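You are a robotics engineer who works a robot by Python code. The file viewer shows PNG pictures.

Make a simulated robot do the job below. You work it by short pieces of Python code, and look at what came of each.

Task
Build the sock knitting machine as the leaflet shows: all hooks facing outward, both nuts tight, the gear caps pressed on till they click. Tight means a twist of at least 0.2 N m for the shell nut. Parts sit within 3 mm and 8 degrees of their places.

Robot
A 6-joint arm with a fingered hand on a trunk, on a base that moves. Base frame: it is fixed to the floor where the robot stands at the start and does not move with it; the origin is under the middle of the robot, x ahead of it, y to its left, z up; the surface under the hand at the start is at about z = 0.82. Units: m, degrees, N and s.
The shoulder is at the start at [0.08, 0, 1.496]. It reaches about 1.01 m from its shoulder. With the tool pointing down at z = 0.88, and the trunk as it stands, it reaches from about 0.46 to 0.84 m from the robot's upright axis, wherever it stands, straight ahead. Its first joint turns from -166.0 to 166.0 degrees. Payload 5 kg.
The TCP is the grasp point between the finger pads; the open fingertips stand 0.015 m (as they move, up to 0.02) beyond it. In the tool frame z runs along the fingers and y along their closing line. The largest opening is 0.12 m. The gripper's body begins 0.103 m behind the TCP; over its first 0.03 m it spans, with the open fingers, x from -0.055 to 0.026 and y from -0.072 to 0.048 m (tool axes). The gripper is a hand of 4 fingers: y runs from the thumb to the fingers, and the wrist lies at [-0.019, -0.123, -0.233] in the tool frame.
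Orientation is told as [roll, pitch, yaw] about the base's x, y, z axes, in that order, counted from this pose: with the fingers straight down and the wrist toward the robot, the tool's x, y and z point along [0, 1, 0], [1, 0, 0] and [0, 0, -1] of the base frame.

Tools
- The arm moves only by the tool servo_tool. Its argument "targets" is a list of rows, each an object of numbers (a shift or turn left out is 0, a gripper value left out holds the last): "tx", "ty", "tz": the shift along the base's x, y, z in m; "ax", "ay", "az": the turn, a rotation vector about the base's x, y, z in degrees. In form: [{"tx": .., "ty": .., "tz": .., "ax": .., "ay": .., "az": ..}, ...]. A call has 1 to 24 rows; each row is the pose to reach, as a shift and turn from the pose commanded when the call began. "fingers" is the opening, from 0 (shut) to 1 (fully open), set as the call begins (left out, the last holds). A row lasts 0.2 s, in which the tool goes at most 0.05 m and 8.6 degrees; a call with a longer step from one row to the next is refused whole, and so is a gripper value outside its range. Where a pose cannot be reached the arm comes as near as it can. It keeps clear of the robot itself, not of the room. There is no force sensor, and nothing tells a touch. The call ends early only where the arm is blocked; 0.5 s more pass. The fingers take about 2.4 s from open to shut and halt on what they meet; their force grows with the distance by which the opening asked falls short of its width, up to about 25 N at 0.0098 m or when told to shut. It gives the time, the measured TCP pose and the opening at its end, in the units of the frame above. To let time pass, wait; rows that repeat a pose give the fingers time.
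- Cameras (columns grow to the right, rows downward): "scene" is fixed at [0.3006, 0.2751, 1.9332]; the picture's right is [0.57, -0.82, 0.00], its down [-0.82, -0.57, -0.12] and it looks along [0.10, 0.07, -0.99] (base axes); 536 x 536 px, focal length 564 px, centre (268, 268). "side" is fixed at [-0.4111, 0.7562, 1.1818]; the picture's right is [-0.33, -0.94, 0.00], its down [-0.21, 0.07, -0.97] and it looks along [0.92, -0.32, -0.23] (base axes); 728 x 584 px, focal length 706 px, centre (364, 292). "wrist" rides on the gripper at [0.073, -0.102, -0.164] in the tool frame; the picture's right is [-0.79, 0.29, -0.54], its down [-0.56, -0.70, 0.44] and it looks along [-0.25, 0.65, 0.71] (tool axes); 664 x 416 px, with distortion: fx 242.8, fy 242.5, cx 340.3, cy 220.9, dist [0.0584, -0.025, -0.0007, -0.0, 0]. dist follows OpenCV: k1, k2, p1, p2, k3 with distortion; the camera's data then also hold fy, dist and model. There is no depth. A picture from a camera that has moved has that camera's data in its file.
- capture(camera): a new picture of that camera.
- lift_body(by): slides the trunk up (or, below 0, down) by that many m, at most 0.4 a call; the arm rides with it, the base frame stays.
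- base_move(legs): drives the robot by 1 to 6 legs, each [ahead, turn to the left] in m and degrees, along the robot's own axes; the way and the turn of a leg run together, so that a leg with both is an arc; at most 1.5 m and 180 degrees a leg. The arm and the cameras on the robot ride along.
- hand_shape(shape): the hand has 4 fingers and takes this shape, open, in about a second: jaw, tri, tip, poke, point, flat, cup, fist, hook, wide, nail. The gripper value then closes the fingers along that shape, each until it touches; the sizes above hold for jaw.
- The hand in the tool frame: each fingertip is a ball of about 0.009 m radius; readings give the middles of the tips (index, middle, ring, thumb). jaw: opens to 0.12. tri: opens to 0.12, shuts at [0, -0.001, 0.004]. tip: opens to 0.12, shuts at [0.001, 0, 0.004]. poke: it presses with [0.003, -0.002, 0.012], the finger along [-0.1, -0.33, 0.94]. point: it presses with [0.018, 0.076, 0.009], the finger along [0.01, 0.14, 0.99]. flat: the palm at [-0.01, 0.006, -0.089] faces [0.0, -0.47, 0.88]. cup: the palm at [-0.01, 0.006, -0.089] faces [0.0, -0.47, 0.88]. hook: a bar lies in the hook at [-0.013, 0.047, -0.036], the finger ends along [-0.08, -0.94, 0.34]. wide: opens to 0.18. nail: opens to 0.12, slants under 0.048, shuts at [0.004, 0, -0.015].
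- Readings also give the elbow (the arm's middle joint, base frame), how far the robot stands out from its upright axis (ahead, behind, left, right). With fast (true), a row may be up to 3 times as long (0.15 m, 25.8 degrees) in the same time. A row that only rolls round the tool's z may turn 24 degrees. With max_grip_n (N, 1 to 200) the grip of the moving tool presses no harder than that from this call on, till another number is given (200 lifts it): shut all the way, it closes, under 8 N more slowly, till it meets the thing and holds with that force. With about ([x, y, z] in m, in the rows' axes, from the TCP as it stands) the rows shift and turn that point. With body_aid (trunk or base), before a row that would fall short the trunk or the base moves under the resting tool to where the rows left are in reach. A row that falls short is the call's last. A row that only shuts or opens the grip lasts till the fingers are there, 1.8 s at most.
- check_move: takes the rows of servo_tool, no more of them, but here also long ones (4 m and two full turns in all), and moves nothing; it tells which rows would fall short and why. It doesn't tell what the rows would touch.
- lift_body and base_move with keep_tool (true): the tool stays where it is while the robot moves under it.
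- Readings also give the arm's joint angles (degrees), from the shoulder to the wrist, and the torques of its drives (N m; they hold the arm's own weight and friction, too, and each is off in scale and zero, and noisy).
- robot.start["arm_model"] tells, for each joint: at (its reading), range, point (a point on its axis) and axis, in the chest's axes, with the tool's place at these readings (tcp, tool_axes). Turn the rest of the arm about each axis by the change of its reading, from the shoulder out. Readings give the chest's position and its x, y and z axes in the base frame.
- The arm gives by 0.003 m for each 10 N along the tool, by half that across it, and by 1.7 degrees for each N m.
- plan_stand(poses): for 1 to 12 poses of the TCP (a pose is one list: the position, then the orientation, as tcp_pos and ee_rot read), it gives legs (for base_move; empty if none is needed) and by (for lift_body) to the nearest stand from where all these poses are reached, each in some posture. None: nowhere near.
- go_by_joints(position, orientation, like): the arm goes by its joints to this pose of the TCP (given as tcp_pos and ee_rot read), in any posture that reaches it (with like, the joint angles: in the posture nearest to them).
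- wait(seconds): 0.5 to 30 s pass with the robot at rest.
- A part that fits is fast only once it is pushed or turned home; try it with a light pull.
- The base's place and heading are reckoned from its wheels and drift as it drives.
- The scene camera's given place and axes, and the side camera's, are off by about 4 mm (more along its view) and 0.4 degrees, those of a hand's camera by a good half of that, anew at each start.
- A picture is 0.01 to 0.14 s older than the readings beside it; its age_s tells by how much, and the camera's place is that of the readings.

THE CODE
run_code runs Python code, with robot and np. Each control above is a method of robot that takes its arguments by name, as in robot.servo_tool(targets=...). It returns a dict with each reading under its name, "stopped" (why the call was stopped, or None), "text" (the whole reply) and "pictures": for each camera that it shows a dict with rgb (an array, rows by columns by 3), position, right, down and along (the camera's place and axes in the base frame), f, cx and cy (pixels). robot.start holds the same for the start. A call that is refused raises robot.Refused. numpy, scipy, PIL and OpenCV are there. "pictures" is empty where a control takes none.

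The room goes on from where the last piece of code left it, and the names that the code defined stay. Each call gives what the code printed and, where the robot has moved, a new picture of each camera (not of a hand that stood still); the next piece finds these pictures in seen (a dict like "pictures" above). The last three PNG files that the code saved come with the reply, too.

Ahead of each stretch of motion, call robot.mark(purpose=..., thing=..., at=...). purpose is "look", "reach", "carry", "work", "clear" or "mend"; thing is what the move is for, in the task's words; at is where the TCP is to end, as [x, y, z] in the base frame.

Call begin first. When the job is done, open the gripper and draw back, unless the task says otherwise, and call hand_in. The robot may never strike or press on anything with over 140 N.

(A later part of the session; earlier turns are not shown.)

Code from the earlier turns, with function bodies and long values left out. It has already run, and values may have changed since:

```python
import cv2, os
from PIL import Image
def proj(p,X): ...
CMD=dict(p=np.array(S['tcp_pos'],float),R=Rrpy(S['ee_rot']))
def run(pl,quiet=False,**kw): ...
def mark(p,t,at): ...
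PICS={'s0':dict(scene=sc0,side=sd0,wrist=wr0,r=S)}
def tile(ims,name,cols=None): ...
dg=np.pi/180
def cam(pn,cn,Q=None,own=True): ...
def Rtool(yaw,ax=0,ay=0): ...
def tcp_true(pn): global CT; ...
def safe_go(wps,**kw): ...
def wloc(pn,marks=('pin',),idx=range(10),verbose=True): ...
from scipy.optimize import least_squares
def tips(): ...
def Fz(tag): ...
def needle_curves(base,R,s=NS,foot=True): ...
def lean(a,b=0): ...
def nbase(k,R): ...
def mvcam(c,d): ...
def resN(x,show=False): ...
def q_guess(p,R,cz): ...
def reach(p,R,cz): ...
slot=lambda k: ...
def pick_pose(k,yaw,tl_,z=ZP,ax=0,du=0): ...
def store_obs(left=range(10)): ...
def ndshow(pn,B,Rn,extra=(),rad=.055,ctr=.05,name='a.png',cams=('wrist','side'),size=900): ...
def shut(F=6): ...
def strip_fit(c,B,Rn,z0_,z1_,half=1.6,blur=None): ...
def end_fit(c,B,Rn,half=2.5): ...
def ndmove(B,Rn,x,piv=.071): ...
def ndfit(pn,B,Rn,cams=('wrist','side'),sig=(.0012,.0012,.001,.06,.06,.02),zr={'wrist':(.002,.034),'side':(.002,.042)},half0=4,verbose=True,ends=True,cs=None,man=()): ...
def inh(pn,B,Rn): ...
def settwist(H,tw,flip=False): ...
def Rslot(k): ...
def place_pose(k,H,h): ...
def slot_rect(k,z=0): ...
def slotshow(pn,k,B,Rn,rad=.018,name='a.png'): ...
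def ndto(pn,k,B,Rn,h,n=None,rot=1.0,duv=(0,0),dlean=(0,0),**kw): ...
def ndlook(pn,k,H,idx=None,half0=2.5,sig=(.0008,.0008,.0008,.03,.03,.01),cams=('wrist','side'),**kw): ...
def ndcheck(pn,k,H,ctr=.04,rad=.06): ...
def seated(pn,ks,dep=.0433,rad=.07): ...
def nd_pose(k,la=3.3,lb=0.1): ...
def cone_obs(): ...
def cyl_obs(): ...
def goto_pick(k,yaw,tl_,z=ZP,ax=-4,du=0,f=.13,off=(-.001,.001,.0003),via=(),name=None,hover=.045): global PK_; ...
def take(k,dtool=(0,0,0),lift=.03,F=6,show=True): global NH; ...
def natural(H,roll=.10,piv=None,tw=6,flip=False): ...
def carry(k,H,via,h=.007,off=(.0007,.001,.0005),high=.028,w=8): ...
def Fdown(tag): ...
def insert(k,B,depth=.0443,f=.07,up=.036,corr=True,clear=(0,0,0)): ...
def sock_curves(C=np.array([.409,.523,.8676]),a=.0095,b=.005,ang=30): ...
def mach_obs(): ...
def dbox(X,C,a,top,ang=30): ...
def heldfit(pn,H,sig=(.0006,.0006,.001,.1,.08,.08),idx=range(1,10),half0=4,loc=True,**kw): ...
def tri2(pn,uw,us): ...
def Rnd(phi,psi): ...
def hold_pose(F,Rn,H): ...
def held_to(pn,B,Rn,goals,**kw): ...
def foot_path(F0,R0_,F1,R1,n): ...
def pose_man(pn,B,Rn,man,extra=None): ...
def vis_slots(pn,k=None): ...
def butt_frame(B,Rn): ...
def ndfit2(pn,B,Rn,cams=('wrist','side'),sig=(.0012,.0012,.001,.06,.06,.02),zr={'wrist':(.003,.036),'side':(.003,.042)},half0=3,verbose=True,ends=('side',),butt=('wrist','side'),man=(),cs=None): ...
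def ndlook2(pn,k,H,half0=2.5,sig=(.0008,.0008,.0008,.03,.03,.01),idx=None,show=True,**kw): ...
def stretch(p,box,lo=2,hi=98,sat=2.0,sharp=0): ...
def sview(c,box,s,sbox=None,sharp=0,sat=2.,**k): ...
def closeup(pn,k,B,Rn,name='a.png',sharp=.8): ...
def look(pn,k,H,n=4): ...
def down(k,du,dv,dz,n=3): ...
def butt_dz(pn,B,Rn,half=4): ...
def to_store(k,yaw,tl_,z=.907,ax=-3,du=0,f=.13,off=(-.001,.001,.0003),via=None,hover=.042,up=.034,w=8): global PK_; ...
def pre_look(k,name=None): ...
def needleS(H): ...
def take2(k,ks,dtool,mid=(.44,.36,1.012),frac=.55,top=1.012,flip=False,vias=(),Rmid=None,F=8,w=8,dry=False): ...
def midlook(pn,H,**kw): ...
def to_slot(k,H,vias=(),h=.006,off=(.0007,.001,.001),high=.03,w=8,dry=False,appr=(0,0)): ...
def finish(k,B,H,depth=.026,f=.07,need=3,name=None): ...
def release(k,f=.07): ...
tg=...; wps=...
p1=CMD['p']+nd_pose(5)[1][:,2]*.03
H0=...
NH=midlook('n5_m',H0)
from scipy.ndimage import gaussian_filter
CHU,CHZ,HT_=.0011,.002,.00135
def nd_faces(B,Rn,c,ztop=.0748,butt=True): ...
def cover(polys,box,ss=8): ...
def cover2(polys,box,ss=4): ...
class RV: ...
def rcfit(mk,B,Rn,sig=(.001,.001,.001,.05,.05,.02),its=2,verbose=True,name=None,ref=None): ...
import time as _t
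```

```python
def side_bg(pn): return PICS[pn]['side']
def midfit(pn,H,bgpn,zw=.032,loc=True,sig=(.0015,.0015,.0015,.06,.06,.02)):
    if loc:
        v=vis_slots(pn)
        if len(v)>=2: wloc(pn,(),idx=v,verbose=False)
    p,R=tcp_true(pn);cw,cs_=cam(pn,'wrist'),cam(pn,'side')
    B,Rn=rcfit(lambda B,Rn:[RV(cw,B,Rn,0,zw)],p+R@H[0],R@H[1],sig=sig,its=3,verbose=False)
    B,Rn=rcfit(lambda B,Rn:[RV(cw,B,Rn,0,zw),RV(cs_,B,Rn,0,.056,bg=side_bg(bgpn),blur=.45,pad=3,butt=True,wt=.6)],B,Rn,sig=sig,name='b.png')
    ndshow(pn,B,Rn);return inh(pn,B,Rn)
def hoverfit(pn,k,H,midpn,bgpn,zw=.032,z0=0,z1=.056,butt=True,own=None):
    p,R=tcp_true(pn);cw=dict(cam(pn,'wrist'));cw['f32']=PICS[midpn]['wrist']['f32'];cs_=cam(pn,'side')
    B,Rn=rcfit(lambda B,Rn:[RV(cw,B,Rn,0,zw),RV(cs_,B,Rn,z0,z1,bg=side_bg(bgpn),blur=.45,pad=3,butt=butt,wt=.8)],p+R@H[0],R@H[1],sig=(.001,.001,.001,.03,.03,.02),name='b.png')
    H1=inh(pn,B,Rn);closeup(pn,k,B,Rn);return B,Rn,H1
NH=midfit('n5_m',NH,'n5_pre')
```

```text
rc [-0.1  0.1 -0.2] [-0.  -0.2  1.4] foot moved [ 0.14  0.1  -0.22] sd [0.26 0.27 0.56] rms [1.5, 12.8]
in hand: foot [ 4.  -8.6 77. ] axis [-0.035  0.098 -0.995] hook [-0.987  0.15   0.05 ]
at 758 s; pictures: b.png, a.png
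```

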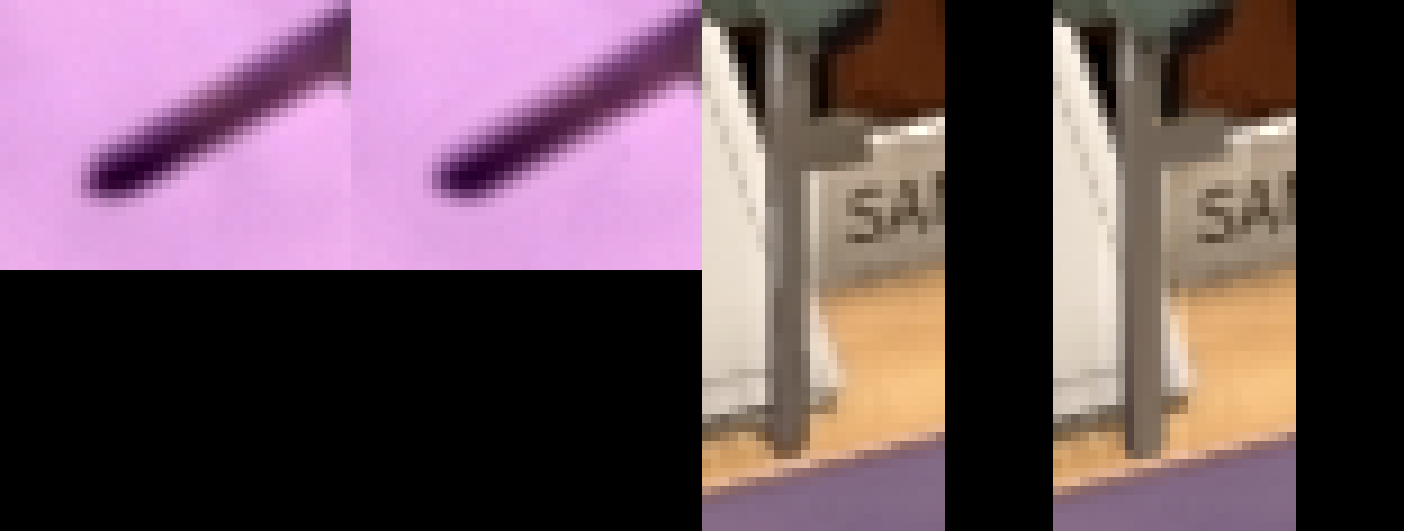

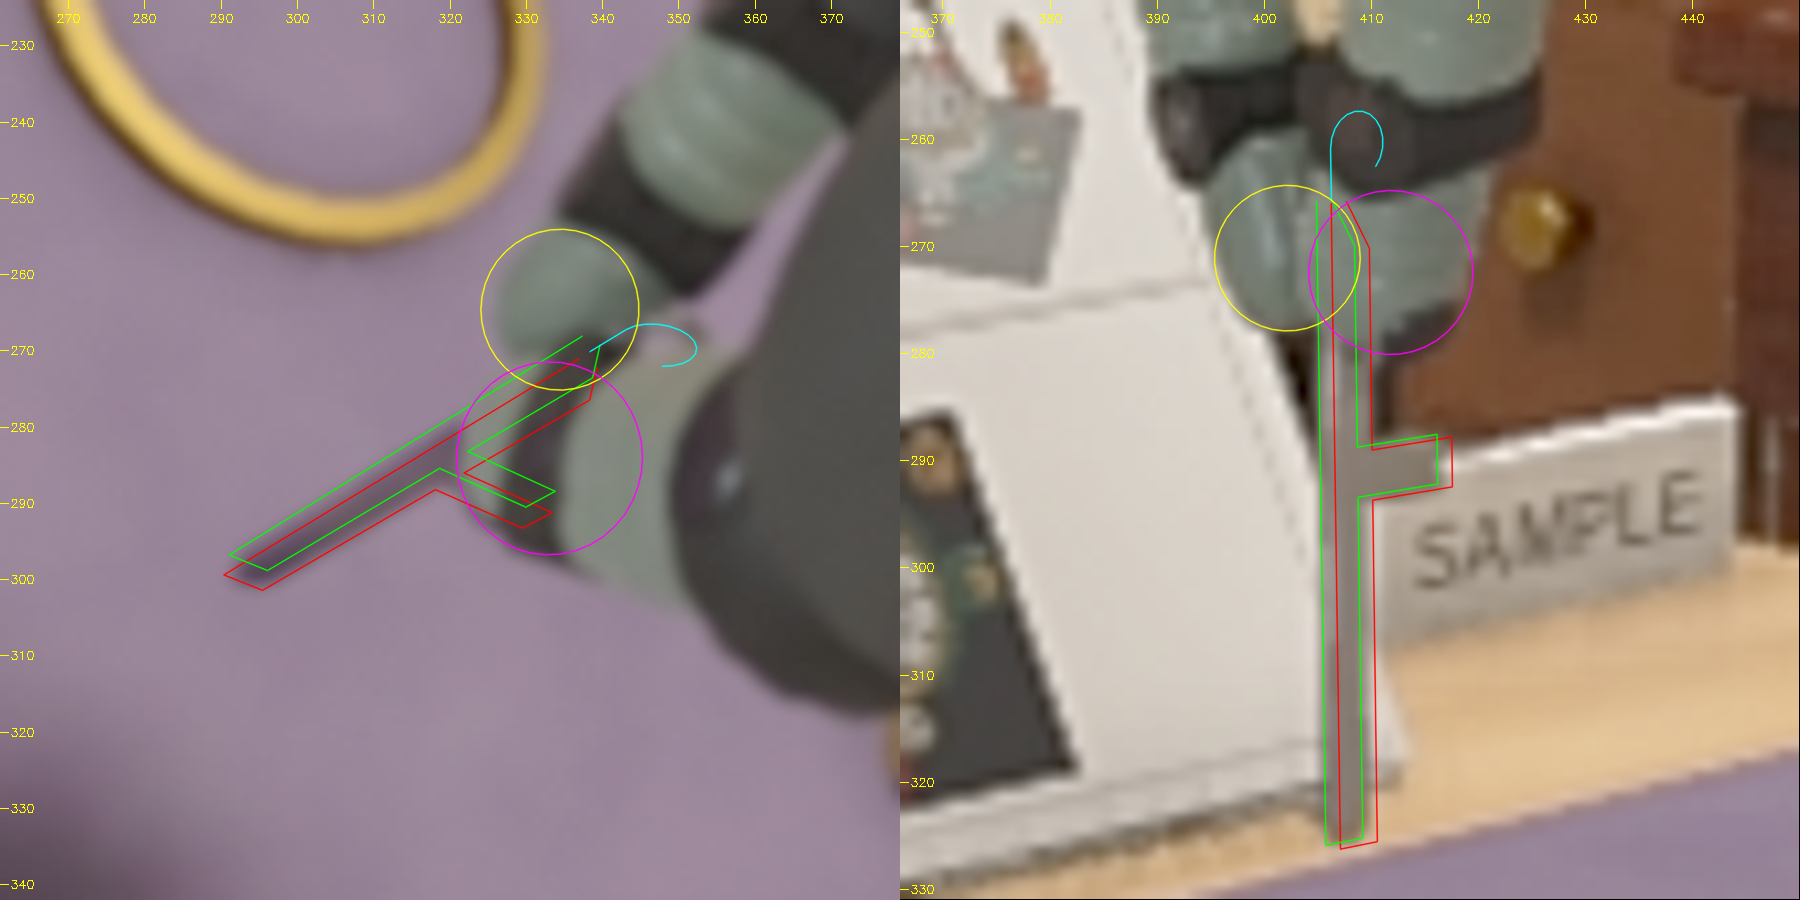

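```python
NH=settwist(NH,7)
to_slot(7,NH,appr=(.004,-.012),high=.014)
B1,R1=look('n5_o',7,NH);print(np.round((B1-slot(7))@Rslot(7)*1e3,2))
B1,R1,NH1=hoverfit('n5_o',7,NH,'n5_m','n5_m')
```

```text
rpy [-2.  -5.6  5.3] 7 rows [('arm', 197), ('s0', 175), ('h0', 135), ('s0', 100), ('s0', 80), ('s0', 72), ('h0', 64)] ('h0', 64) [34.86  0.52]
t 760.4 tcp [0.3728, 0.556, 0.9895] [-1.9, -5.3, 4.9] err mm [-1.3 -0.5 -0.3] deg [ 0.11  0.34 -0.41] w 0.0001 stop None
   q [-36.7, 3.1, 0.0, 102.8, -32.6, -78.5, 47.3] tq [-0.48, 13.39, 1.14, 10.61, -1.18, 0.81, 0.22] chest [-0.0786, 0.1859, 1.5569]
true-cmd [-1.8 -1.  -1. ] t 760.4
[-0.42 -1.39  6.05]
rc [ 0.5  0.1 -0.7] [0.2 0.2 2. ] foot moved [ 0.23  0.35 -0.74] sd [0.12 0.1  0.15] rms [1.4, 8.2]
in hand: foot [ 3.8 -8.3 77.8] axis [-0.039  0.094 -0.995] hook [-0.987  0.151  0.053]
foot-slot (u,v,z) [-0.19 -1.04  5.3 ] lean u,v [0.3 0. ] twist 1.5
at 760 s; pictures: scene, wrist, side, b.png, a.png
```

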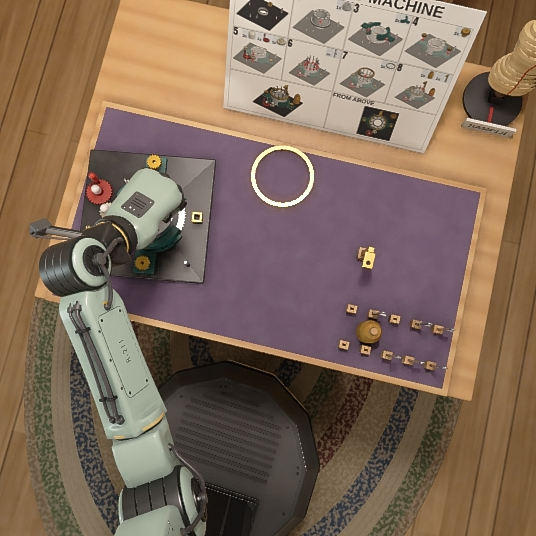

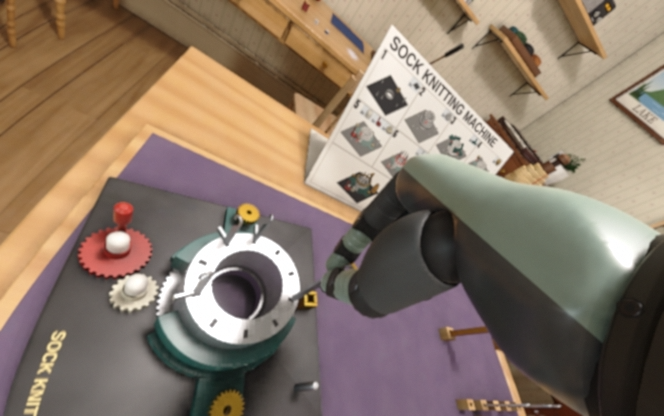

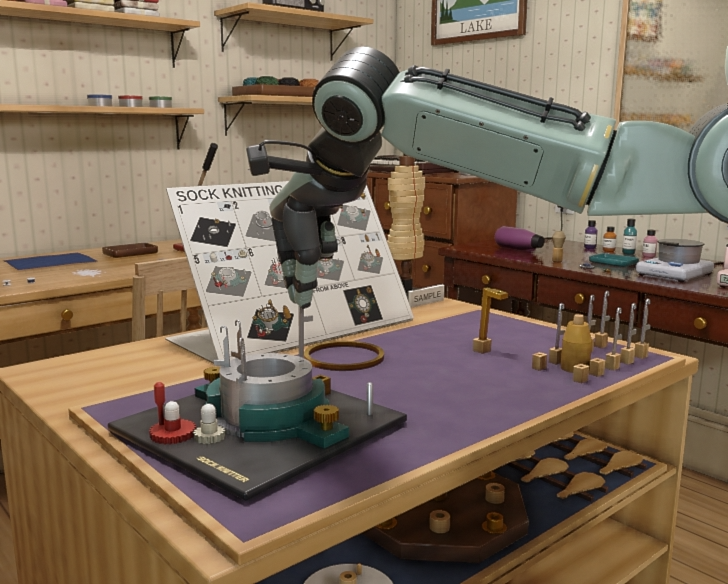

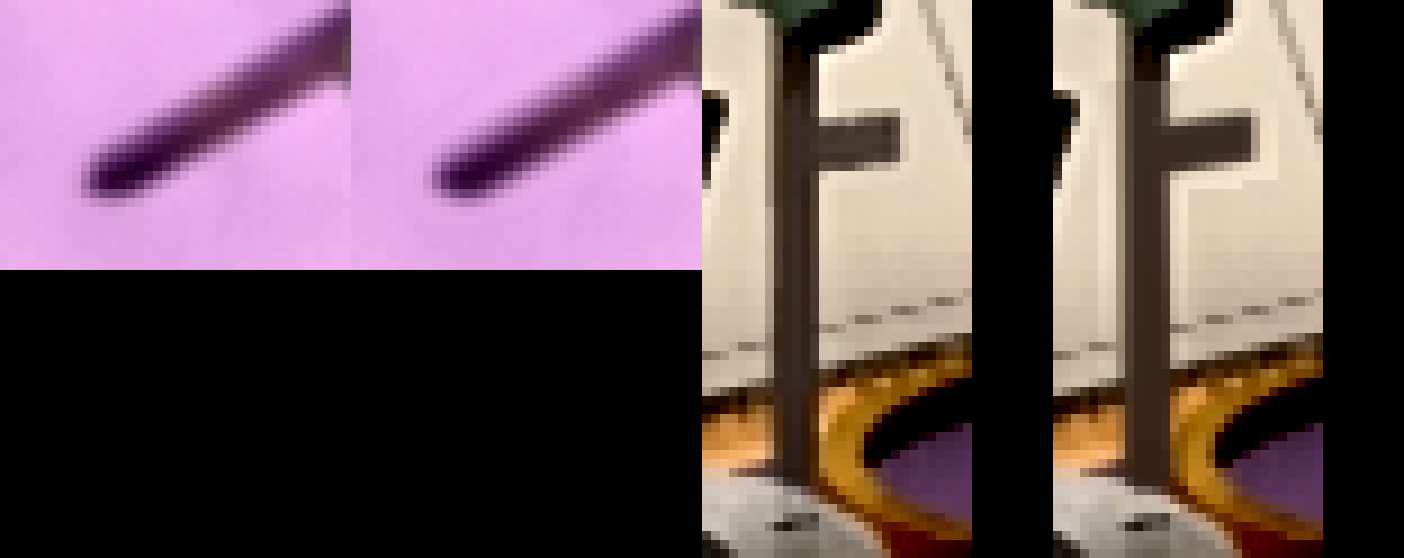

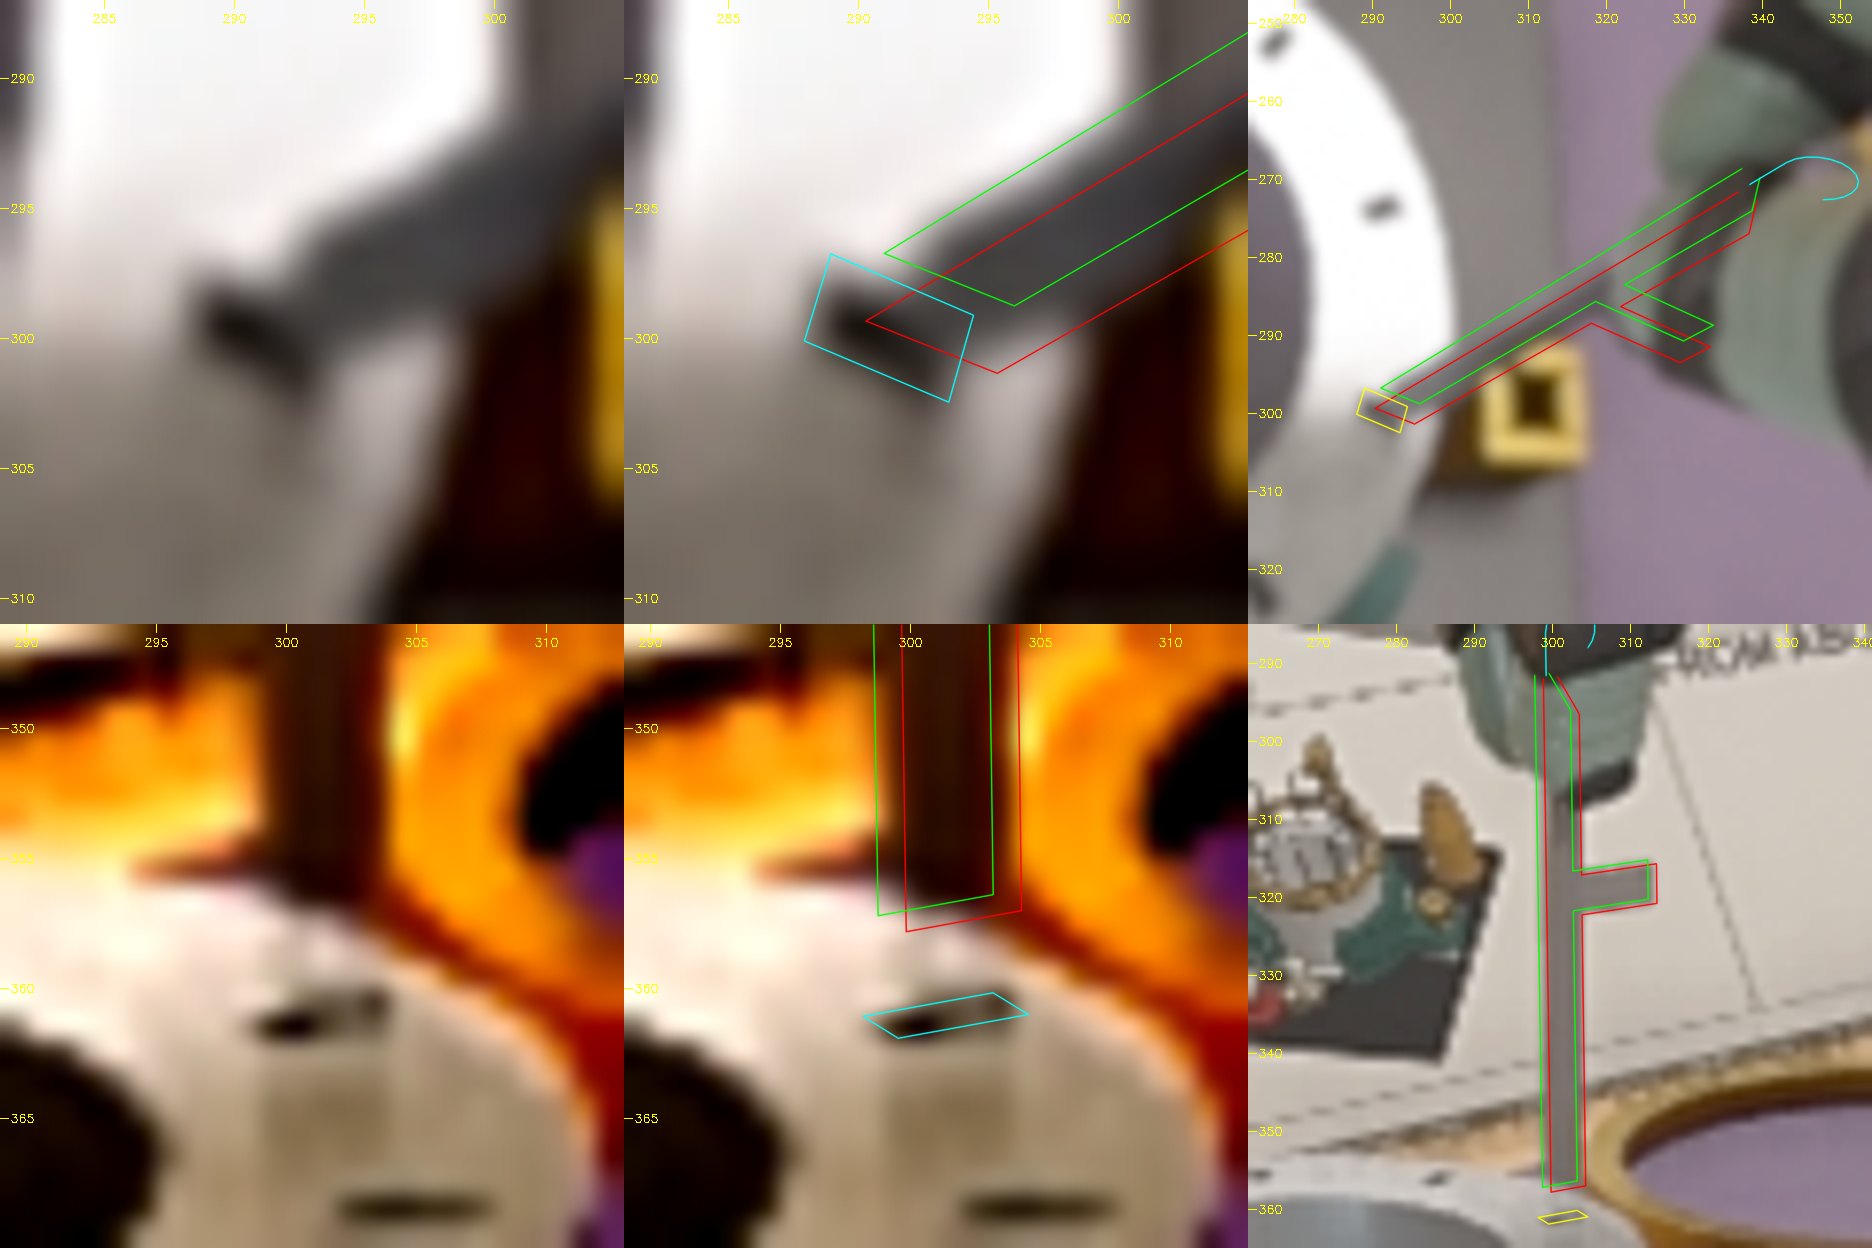

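```python
NH=NH1;ndto('n5_o',7,B1,R1,.0016,duv=(0,-.1),rot=.6)
B2,R2=look('n5_o2',7,NH);closeup('n5_o2',7,B2,R2)
```

```text
true-cmd [-1.1 -0.7 -0.4] t 761.1
foot-slot (u,v,z) [-0.35  0.58  2.17] lean u,v [0.3 0. ] twist 1.0
at 761 s; pictures: scene, wrist, side, a.png
```

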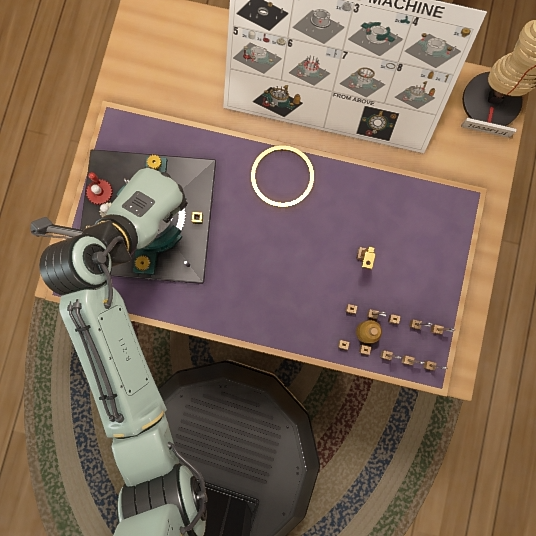

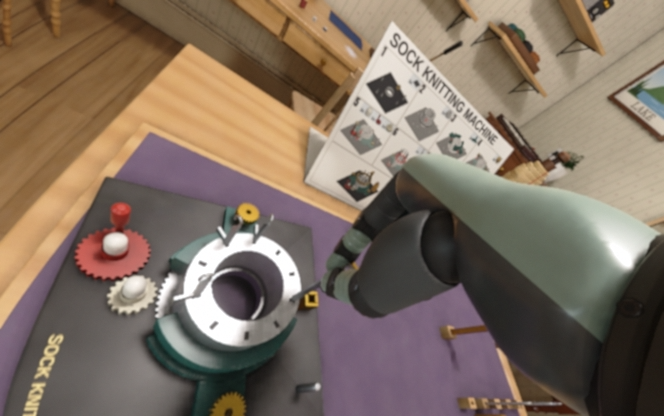

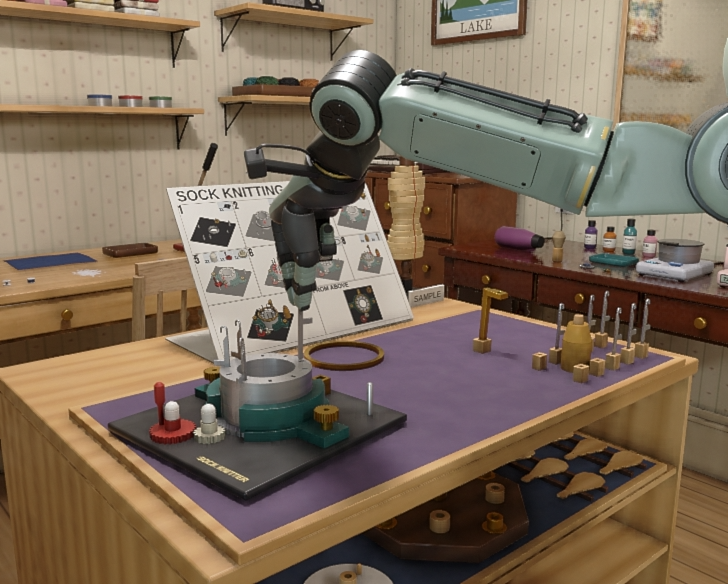

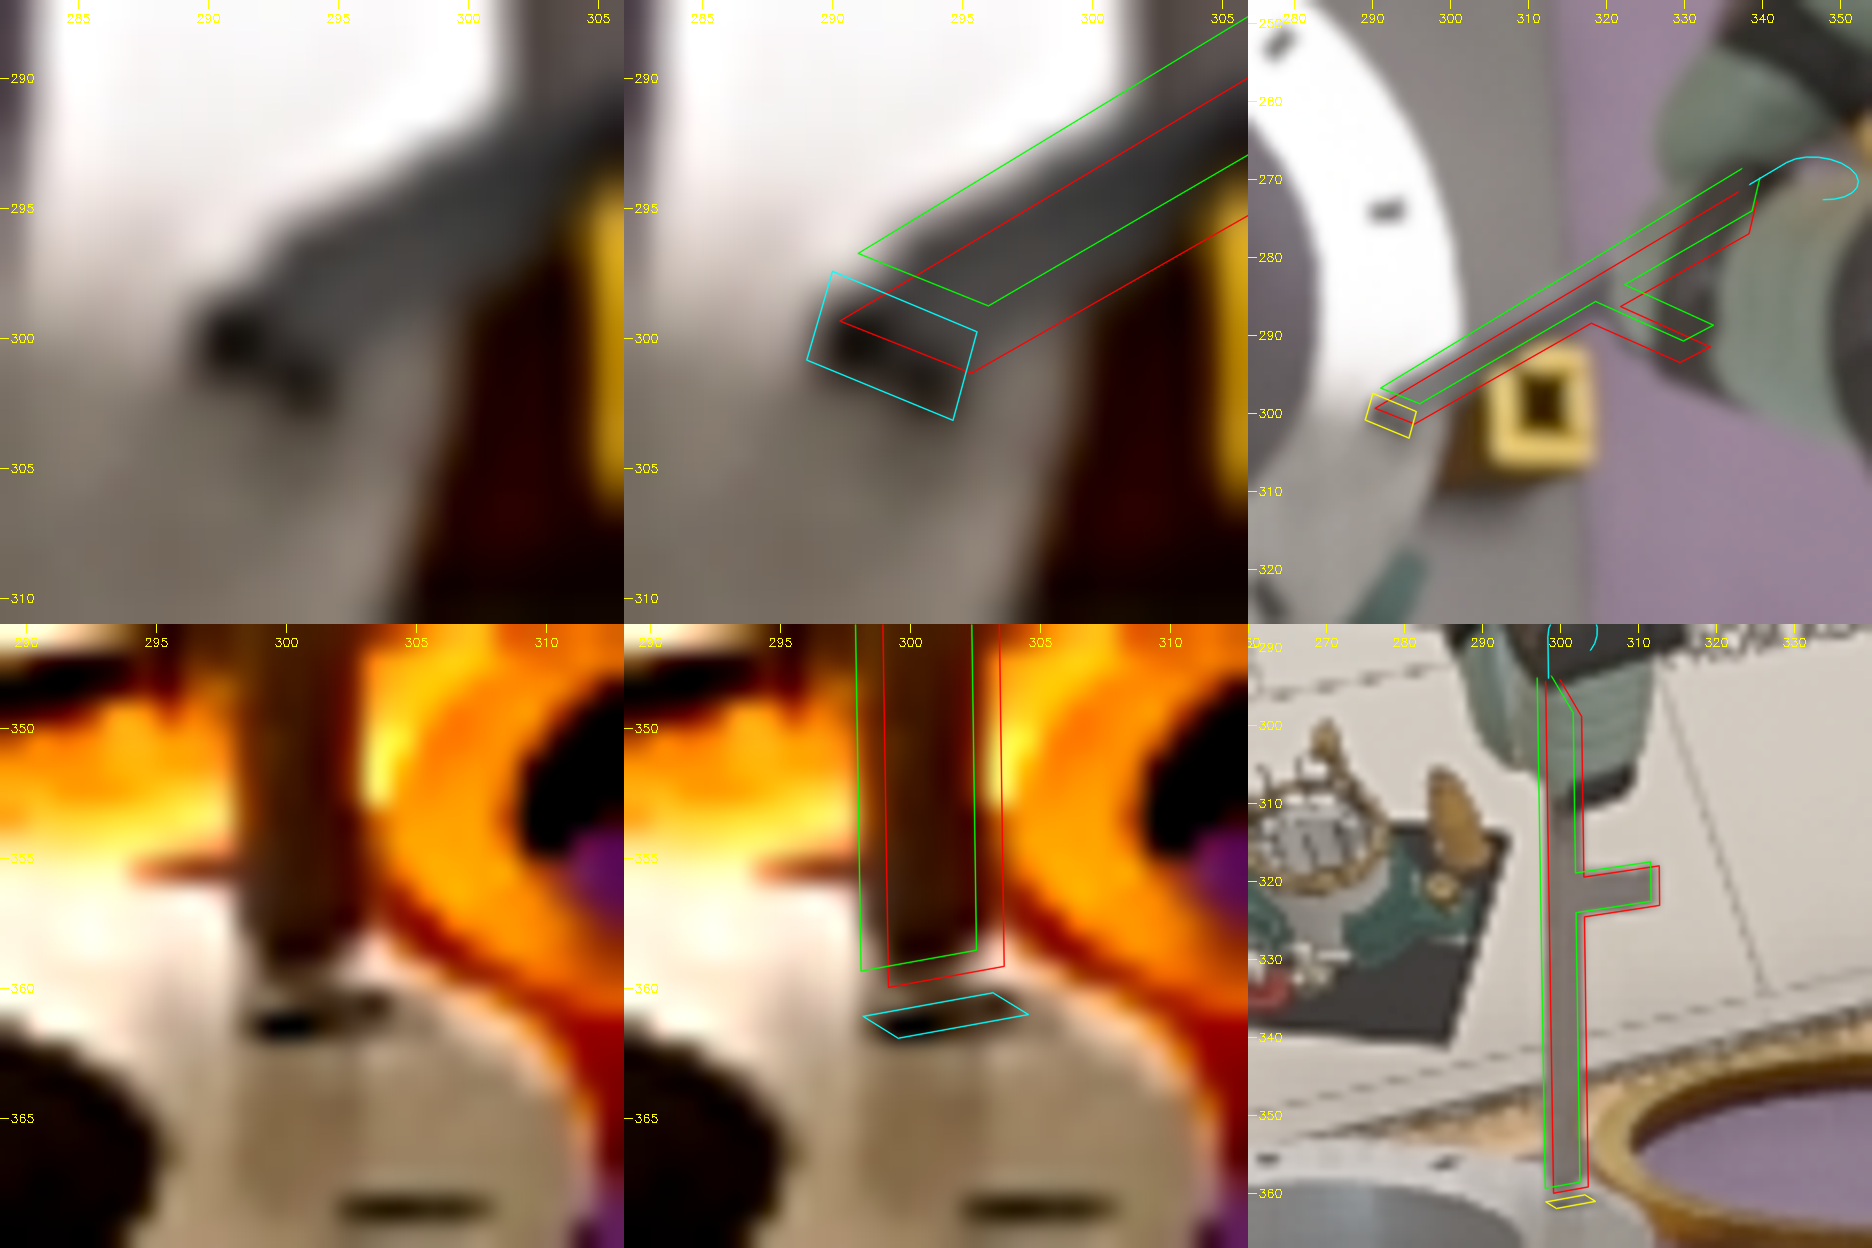

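```python
def enter(k,B,du=None,dv=None,deep=4.,gain=1.):
    e=(B-slot(k))@Rslot(k)*1e3;c=np.array([-e[0]*.8 if du is None else du,-e[1]*gain if dv is None else dv]);p0=CMD['p'].copy();h=e[2]
    zs=[max(h*.35,h-1.),h+.4,h+deep*.55,h+deep];run([(p0+Rslot(k)@[c[0],c[1],-z]*1e-3,CMD['R']) for z in zs],quiet=True)
enter(7,B2)
B3,R3=look('n5_i',7,NH,3);closeup('n5_i',7,B3,R3);print(butt_dz('n5_o2',B2,R2),butt_dz('n5_i',B3,R3))
```

```text
true-cmd [-1.5 -2.  -1.1] t 762.1
foot-slot (u,v,z) [ 1.16 -0.62 -4.73] lean u,v [ 0.3 -0. ] twist 1.0
{'wrist': (np.float64(-4.2), np.float64(0.11), 16), 'side': (np.float64(-0.1), np.float64(0.03), 98)} {'wrist': (np.float64(-4.2), np.float64(0.09), 17), 'side': (np.float64(0.1), np.float64(0.04), 91)}
at 762 s; pictures: scene, wrist, side, a.png
```

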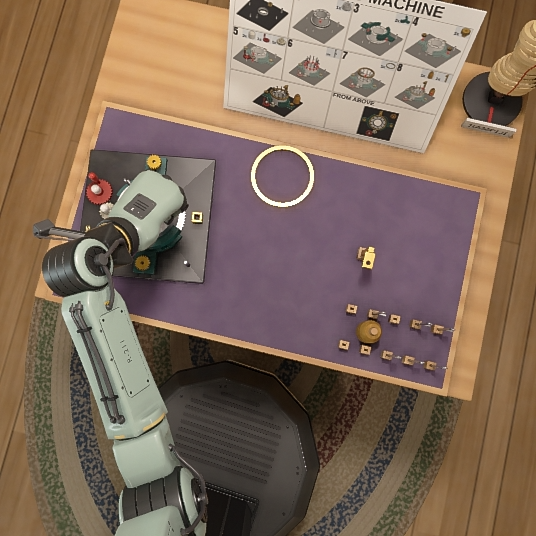

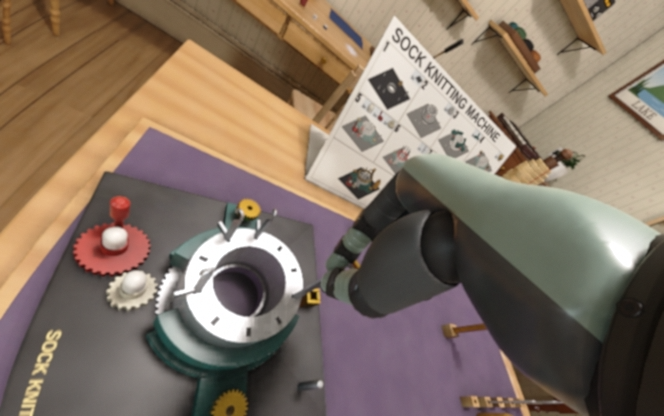

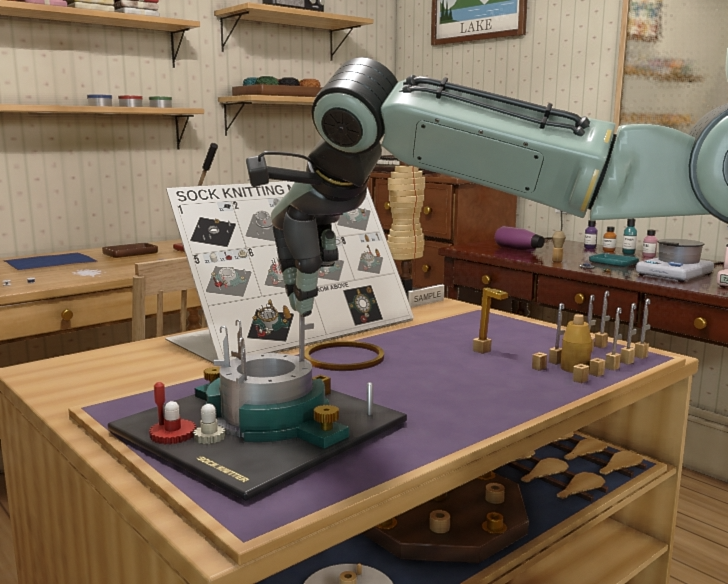

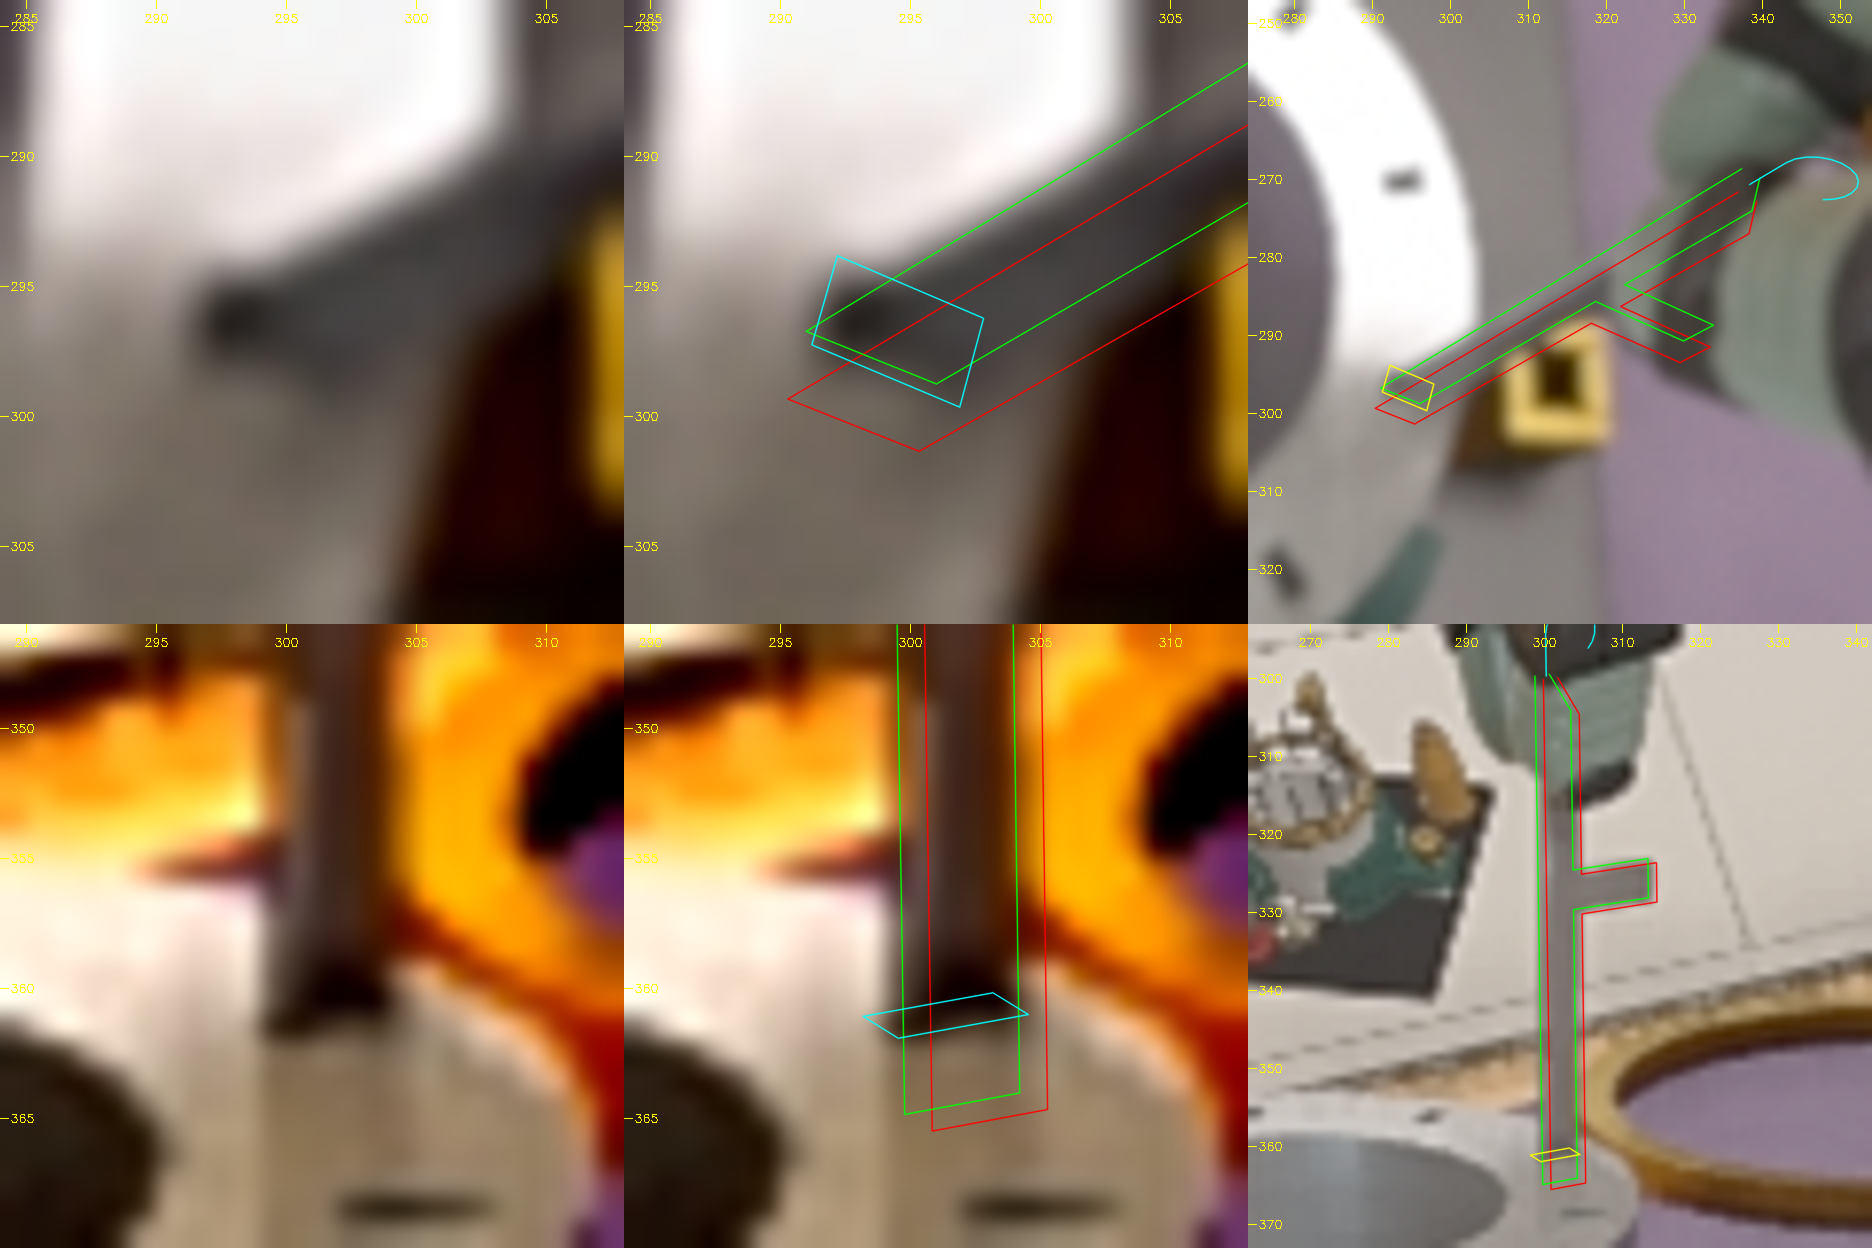

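```python
dz=finish(7,B3,NH,depth=.036)
if abs(dz['side'][0])<2.5 and dz['side'][1]<.2: release(7)
```

```text
depth 36 ('s0', 51)
true-cmd [-1.1 -1.7 -0.1] t 763.5
[  0.2   0.2 -35. ] {'wrist': (np.float64(-10.2), np.float64(0.04), 132), 'side': (np.float64(7.7), np.float64(0.13), 157)}
at 763 s; pictures: scene, wrist, side, b.png
```

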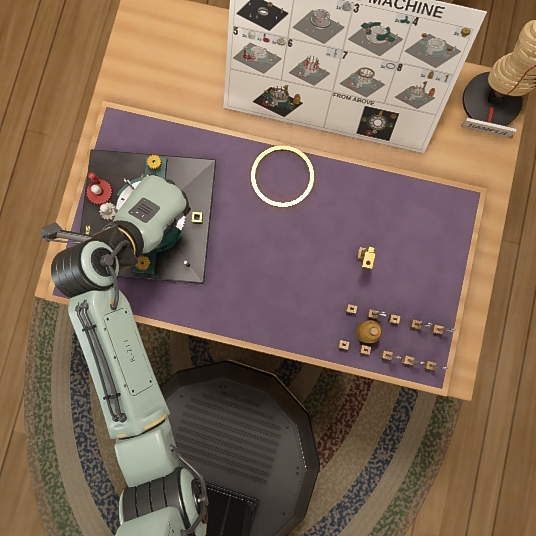

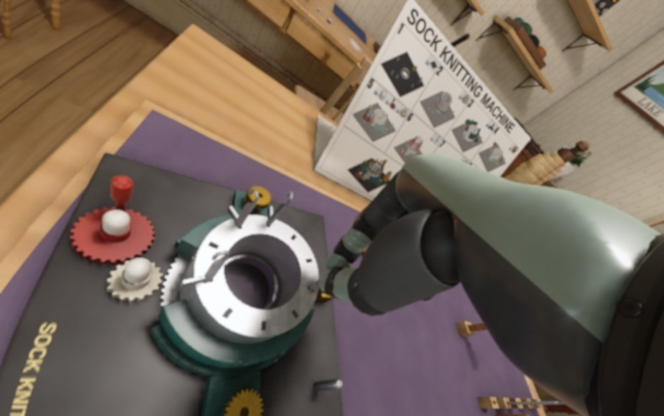

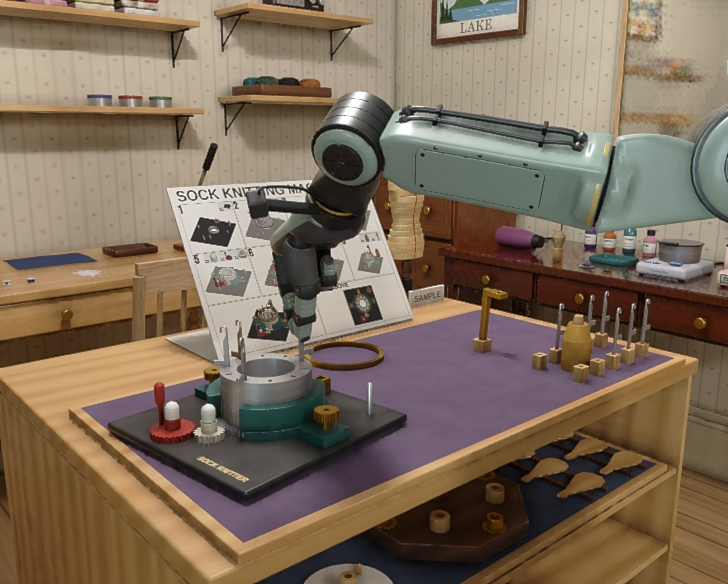

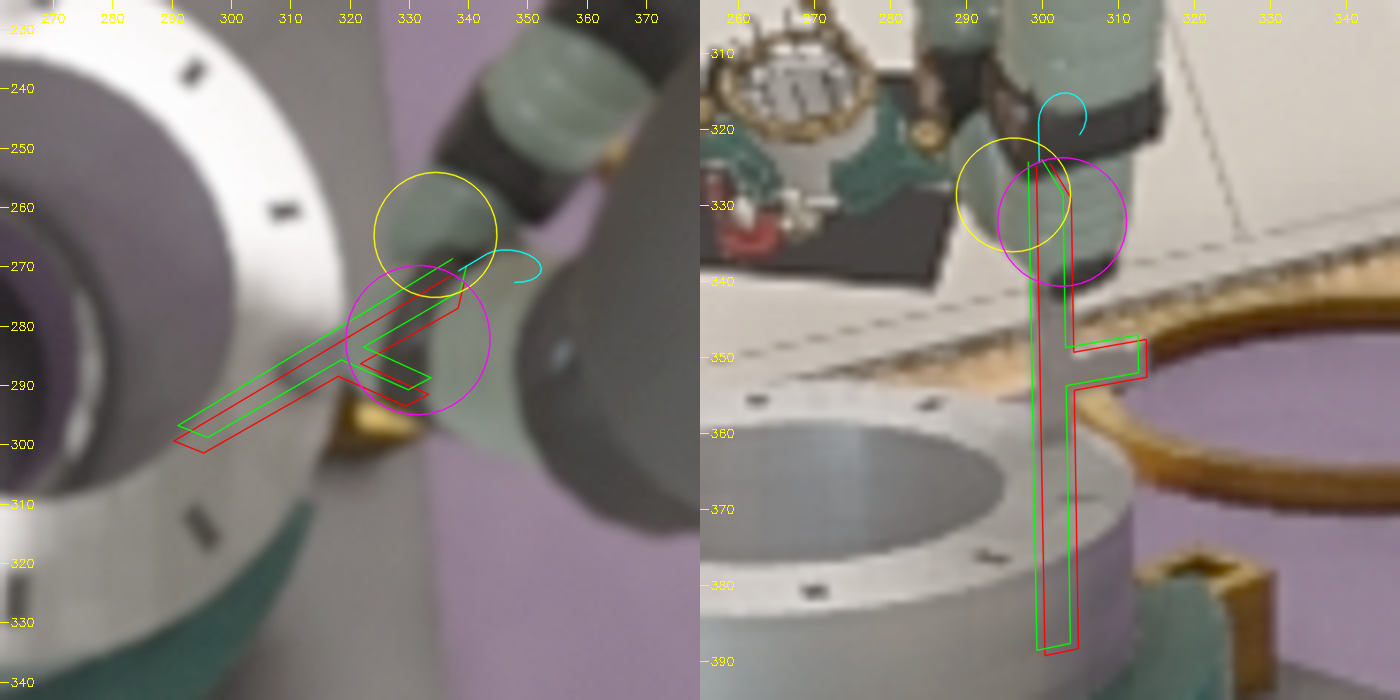

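```python
release(7);Image.open('a.png').save('c.png')
wps,tg=to_store(8,17,12,via=[(np.array([.43,.30,.99]),Rtool(12,-3,5))],up=.04,off=(.001,.002,.0003))
mark('reach','needle',tg);safe_go(wps,rad=.03,fingers=.13,max_grip_n=20);tips();pre_look(8)
```

```text
19 rows; least clearance [('hk9', 15), ('hk7', 19)] start [('h7', 2), ('h7', 14), ('h7', 24)] end ('hk9', 15)
t 769.3 tcp [0.4223, 0.0312, 0.9105] [12.2, -2.9, 16.4] err mm [ 0.6 -1.8 -1. ] deg [ 0.16  0.13 -0.28] w 0.0128 stop None
   q [59.2, 6.3, 0.0, 85.2, 40.0, -79.9, -57.5] tq [-0.46, 13.48, 0.96, 10.38, 1.36, 0.29, 0.2] chest [-0.0786, 0.186, 1.5583]
t 769.3 gap 34.4 w 0.0128 [[0.6, 16.6, 6.1], [0.2, -17.7, 4.2]]
tips in needle frame [[3.7, 18.4, 72.8], [1.2, -15.8, 72.6]]
at 769 s; pictures: scene, wrist, side, c.png, a.png
```

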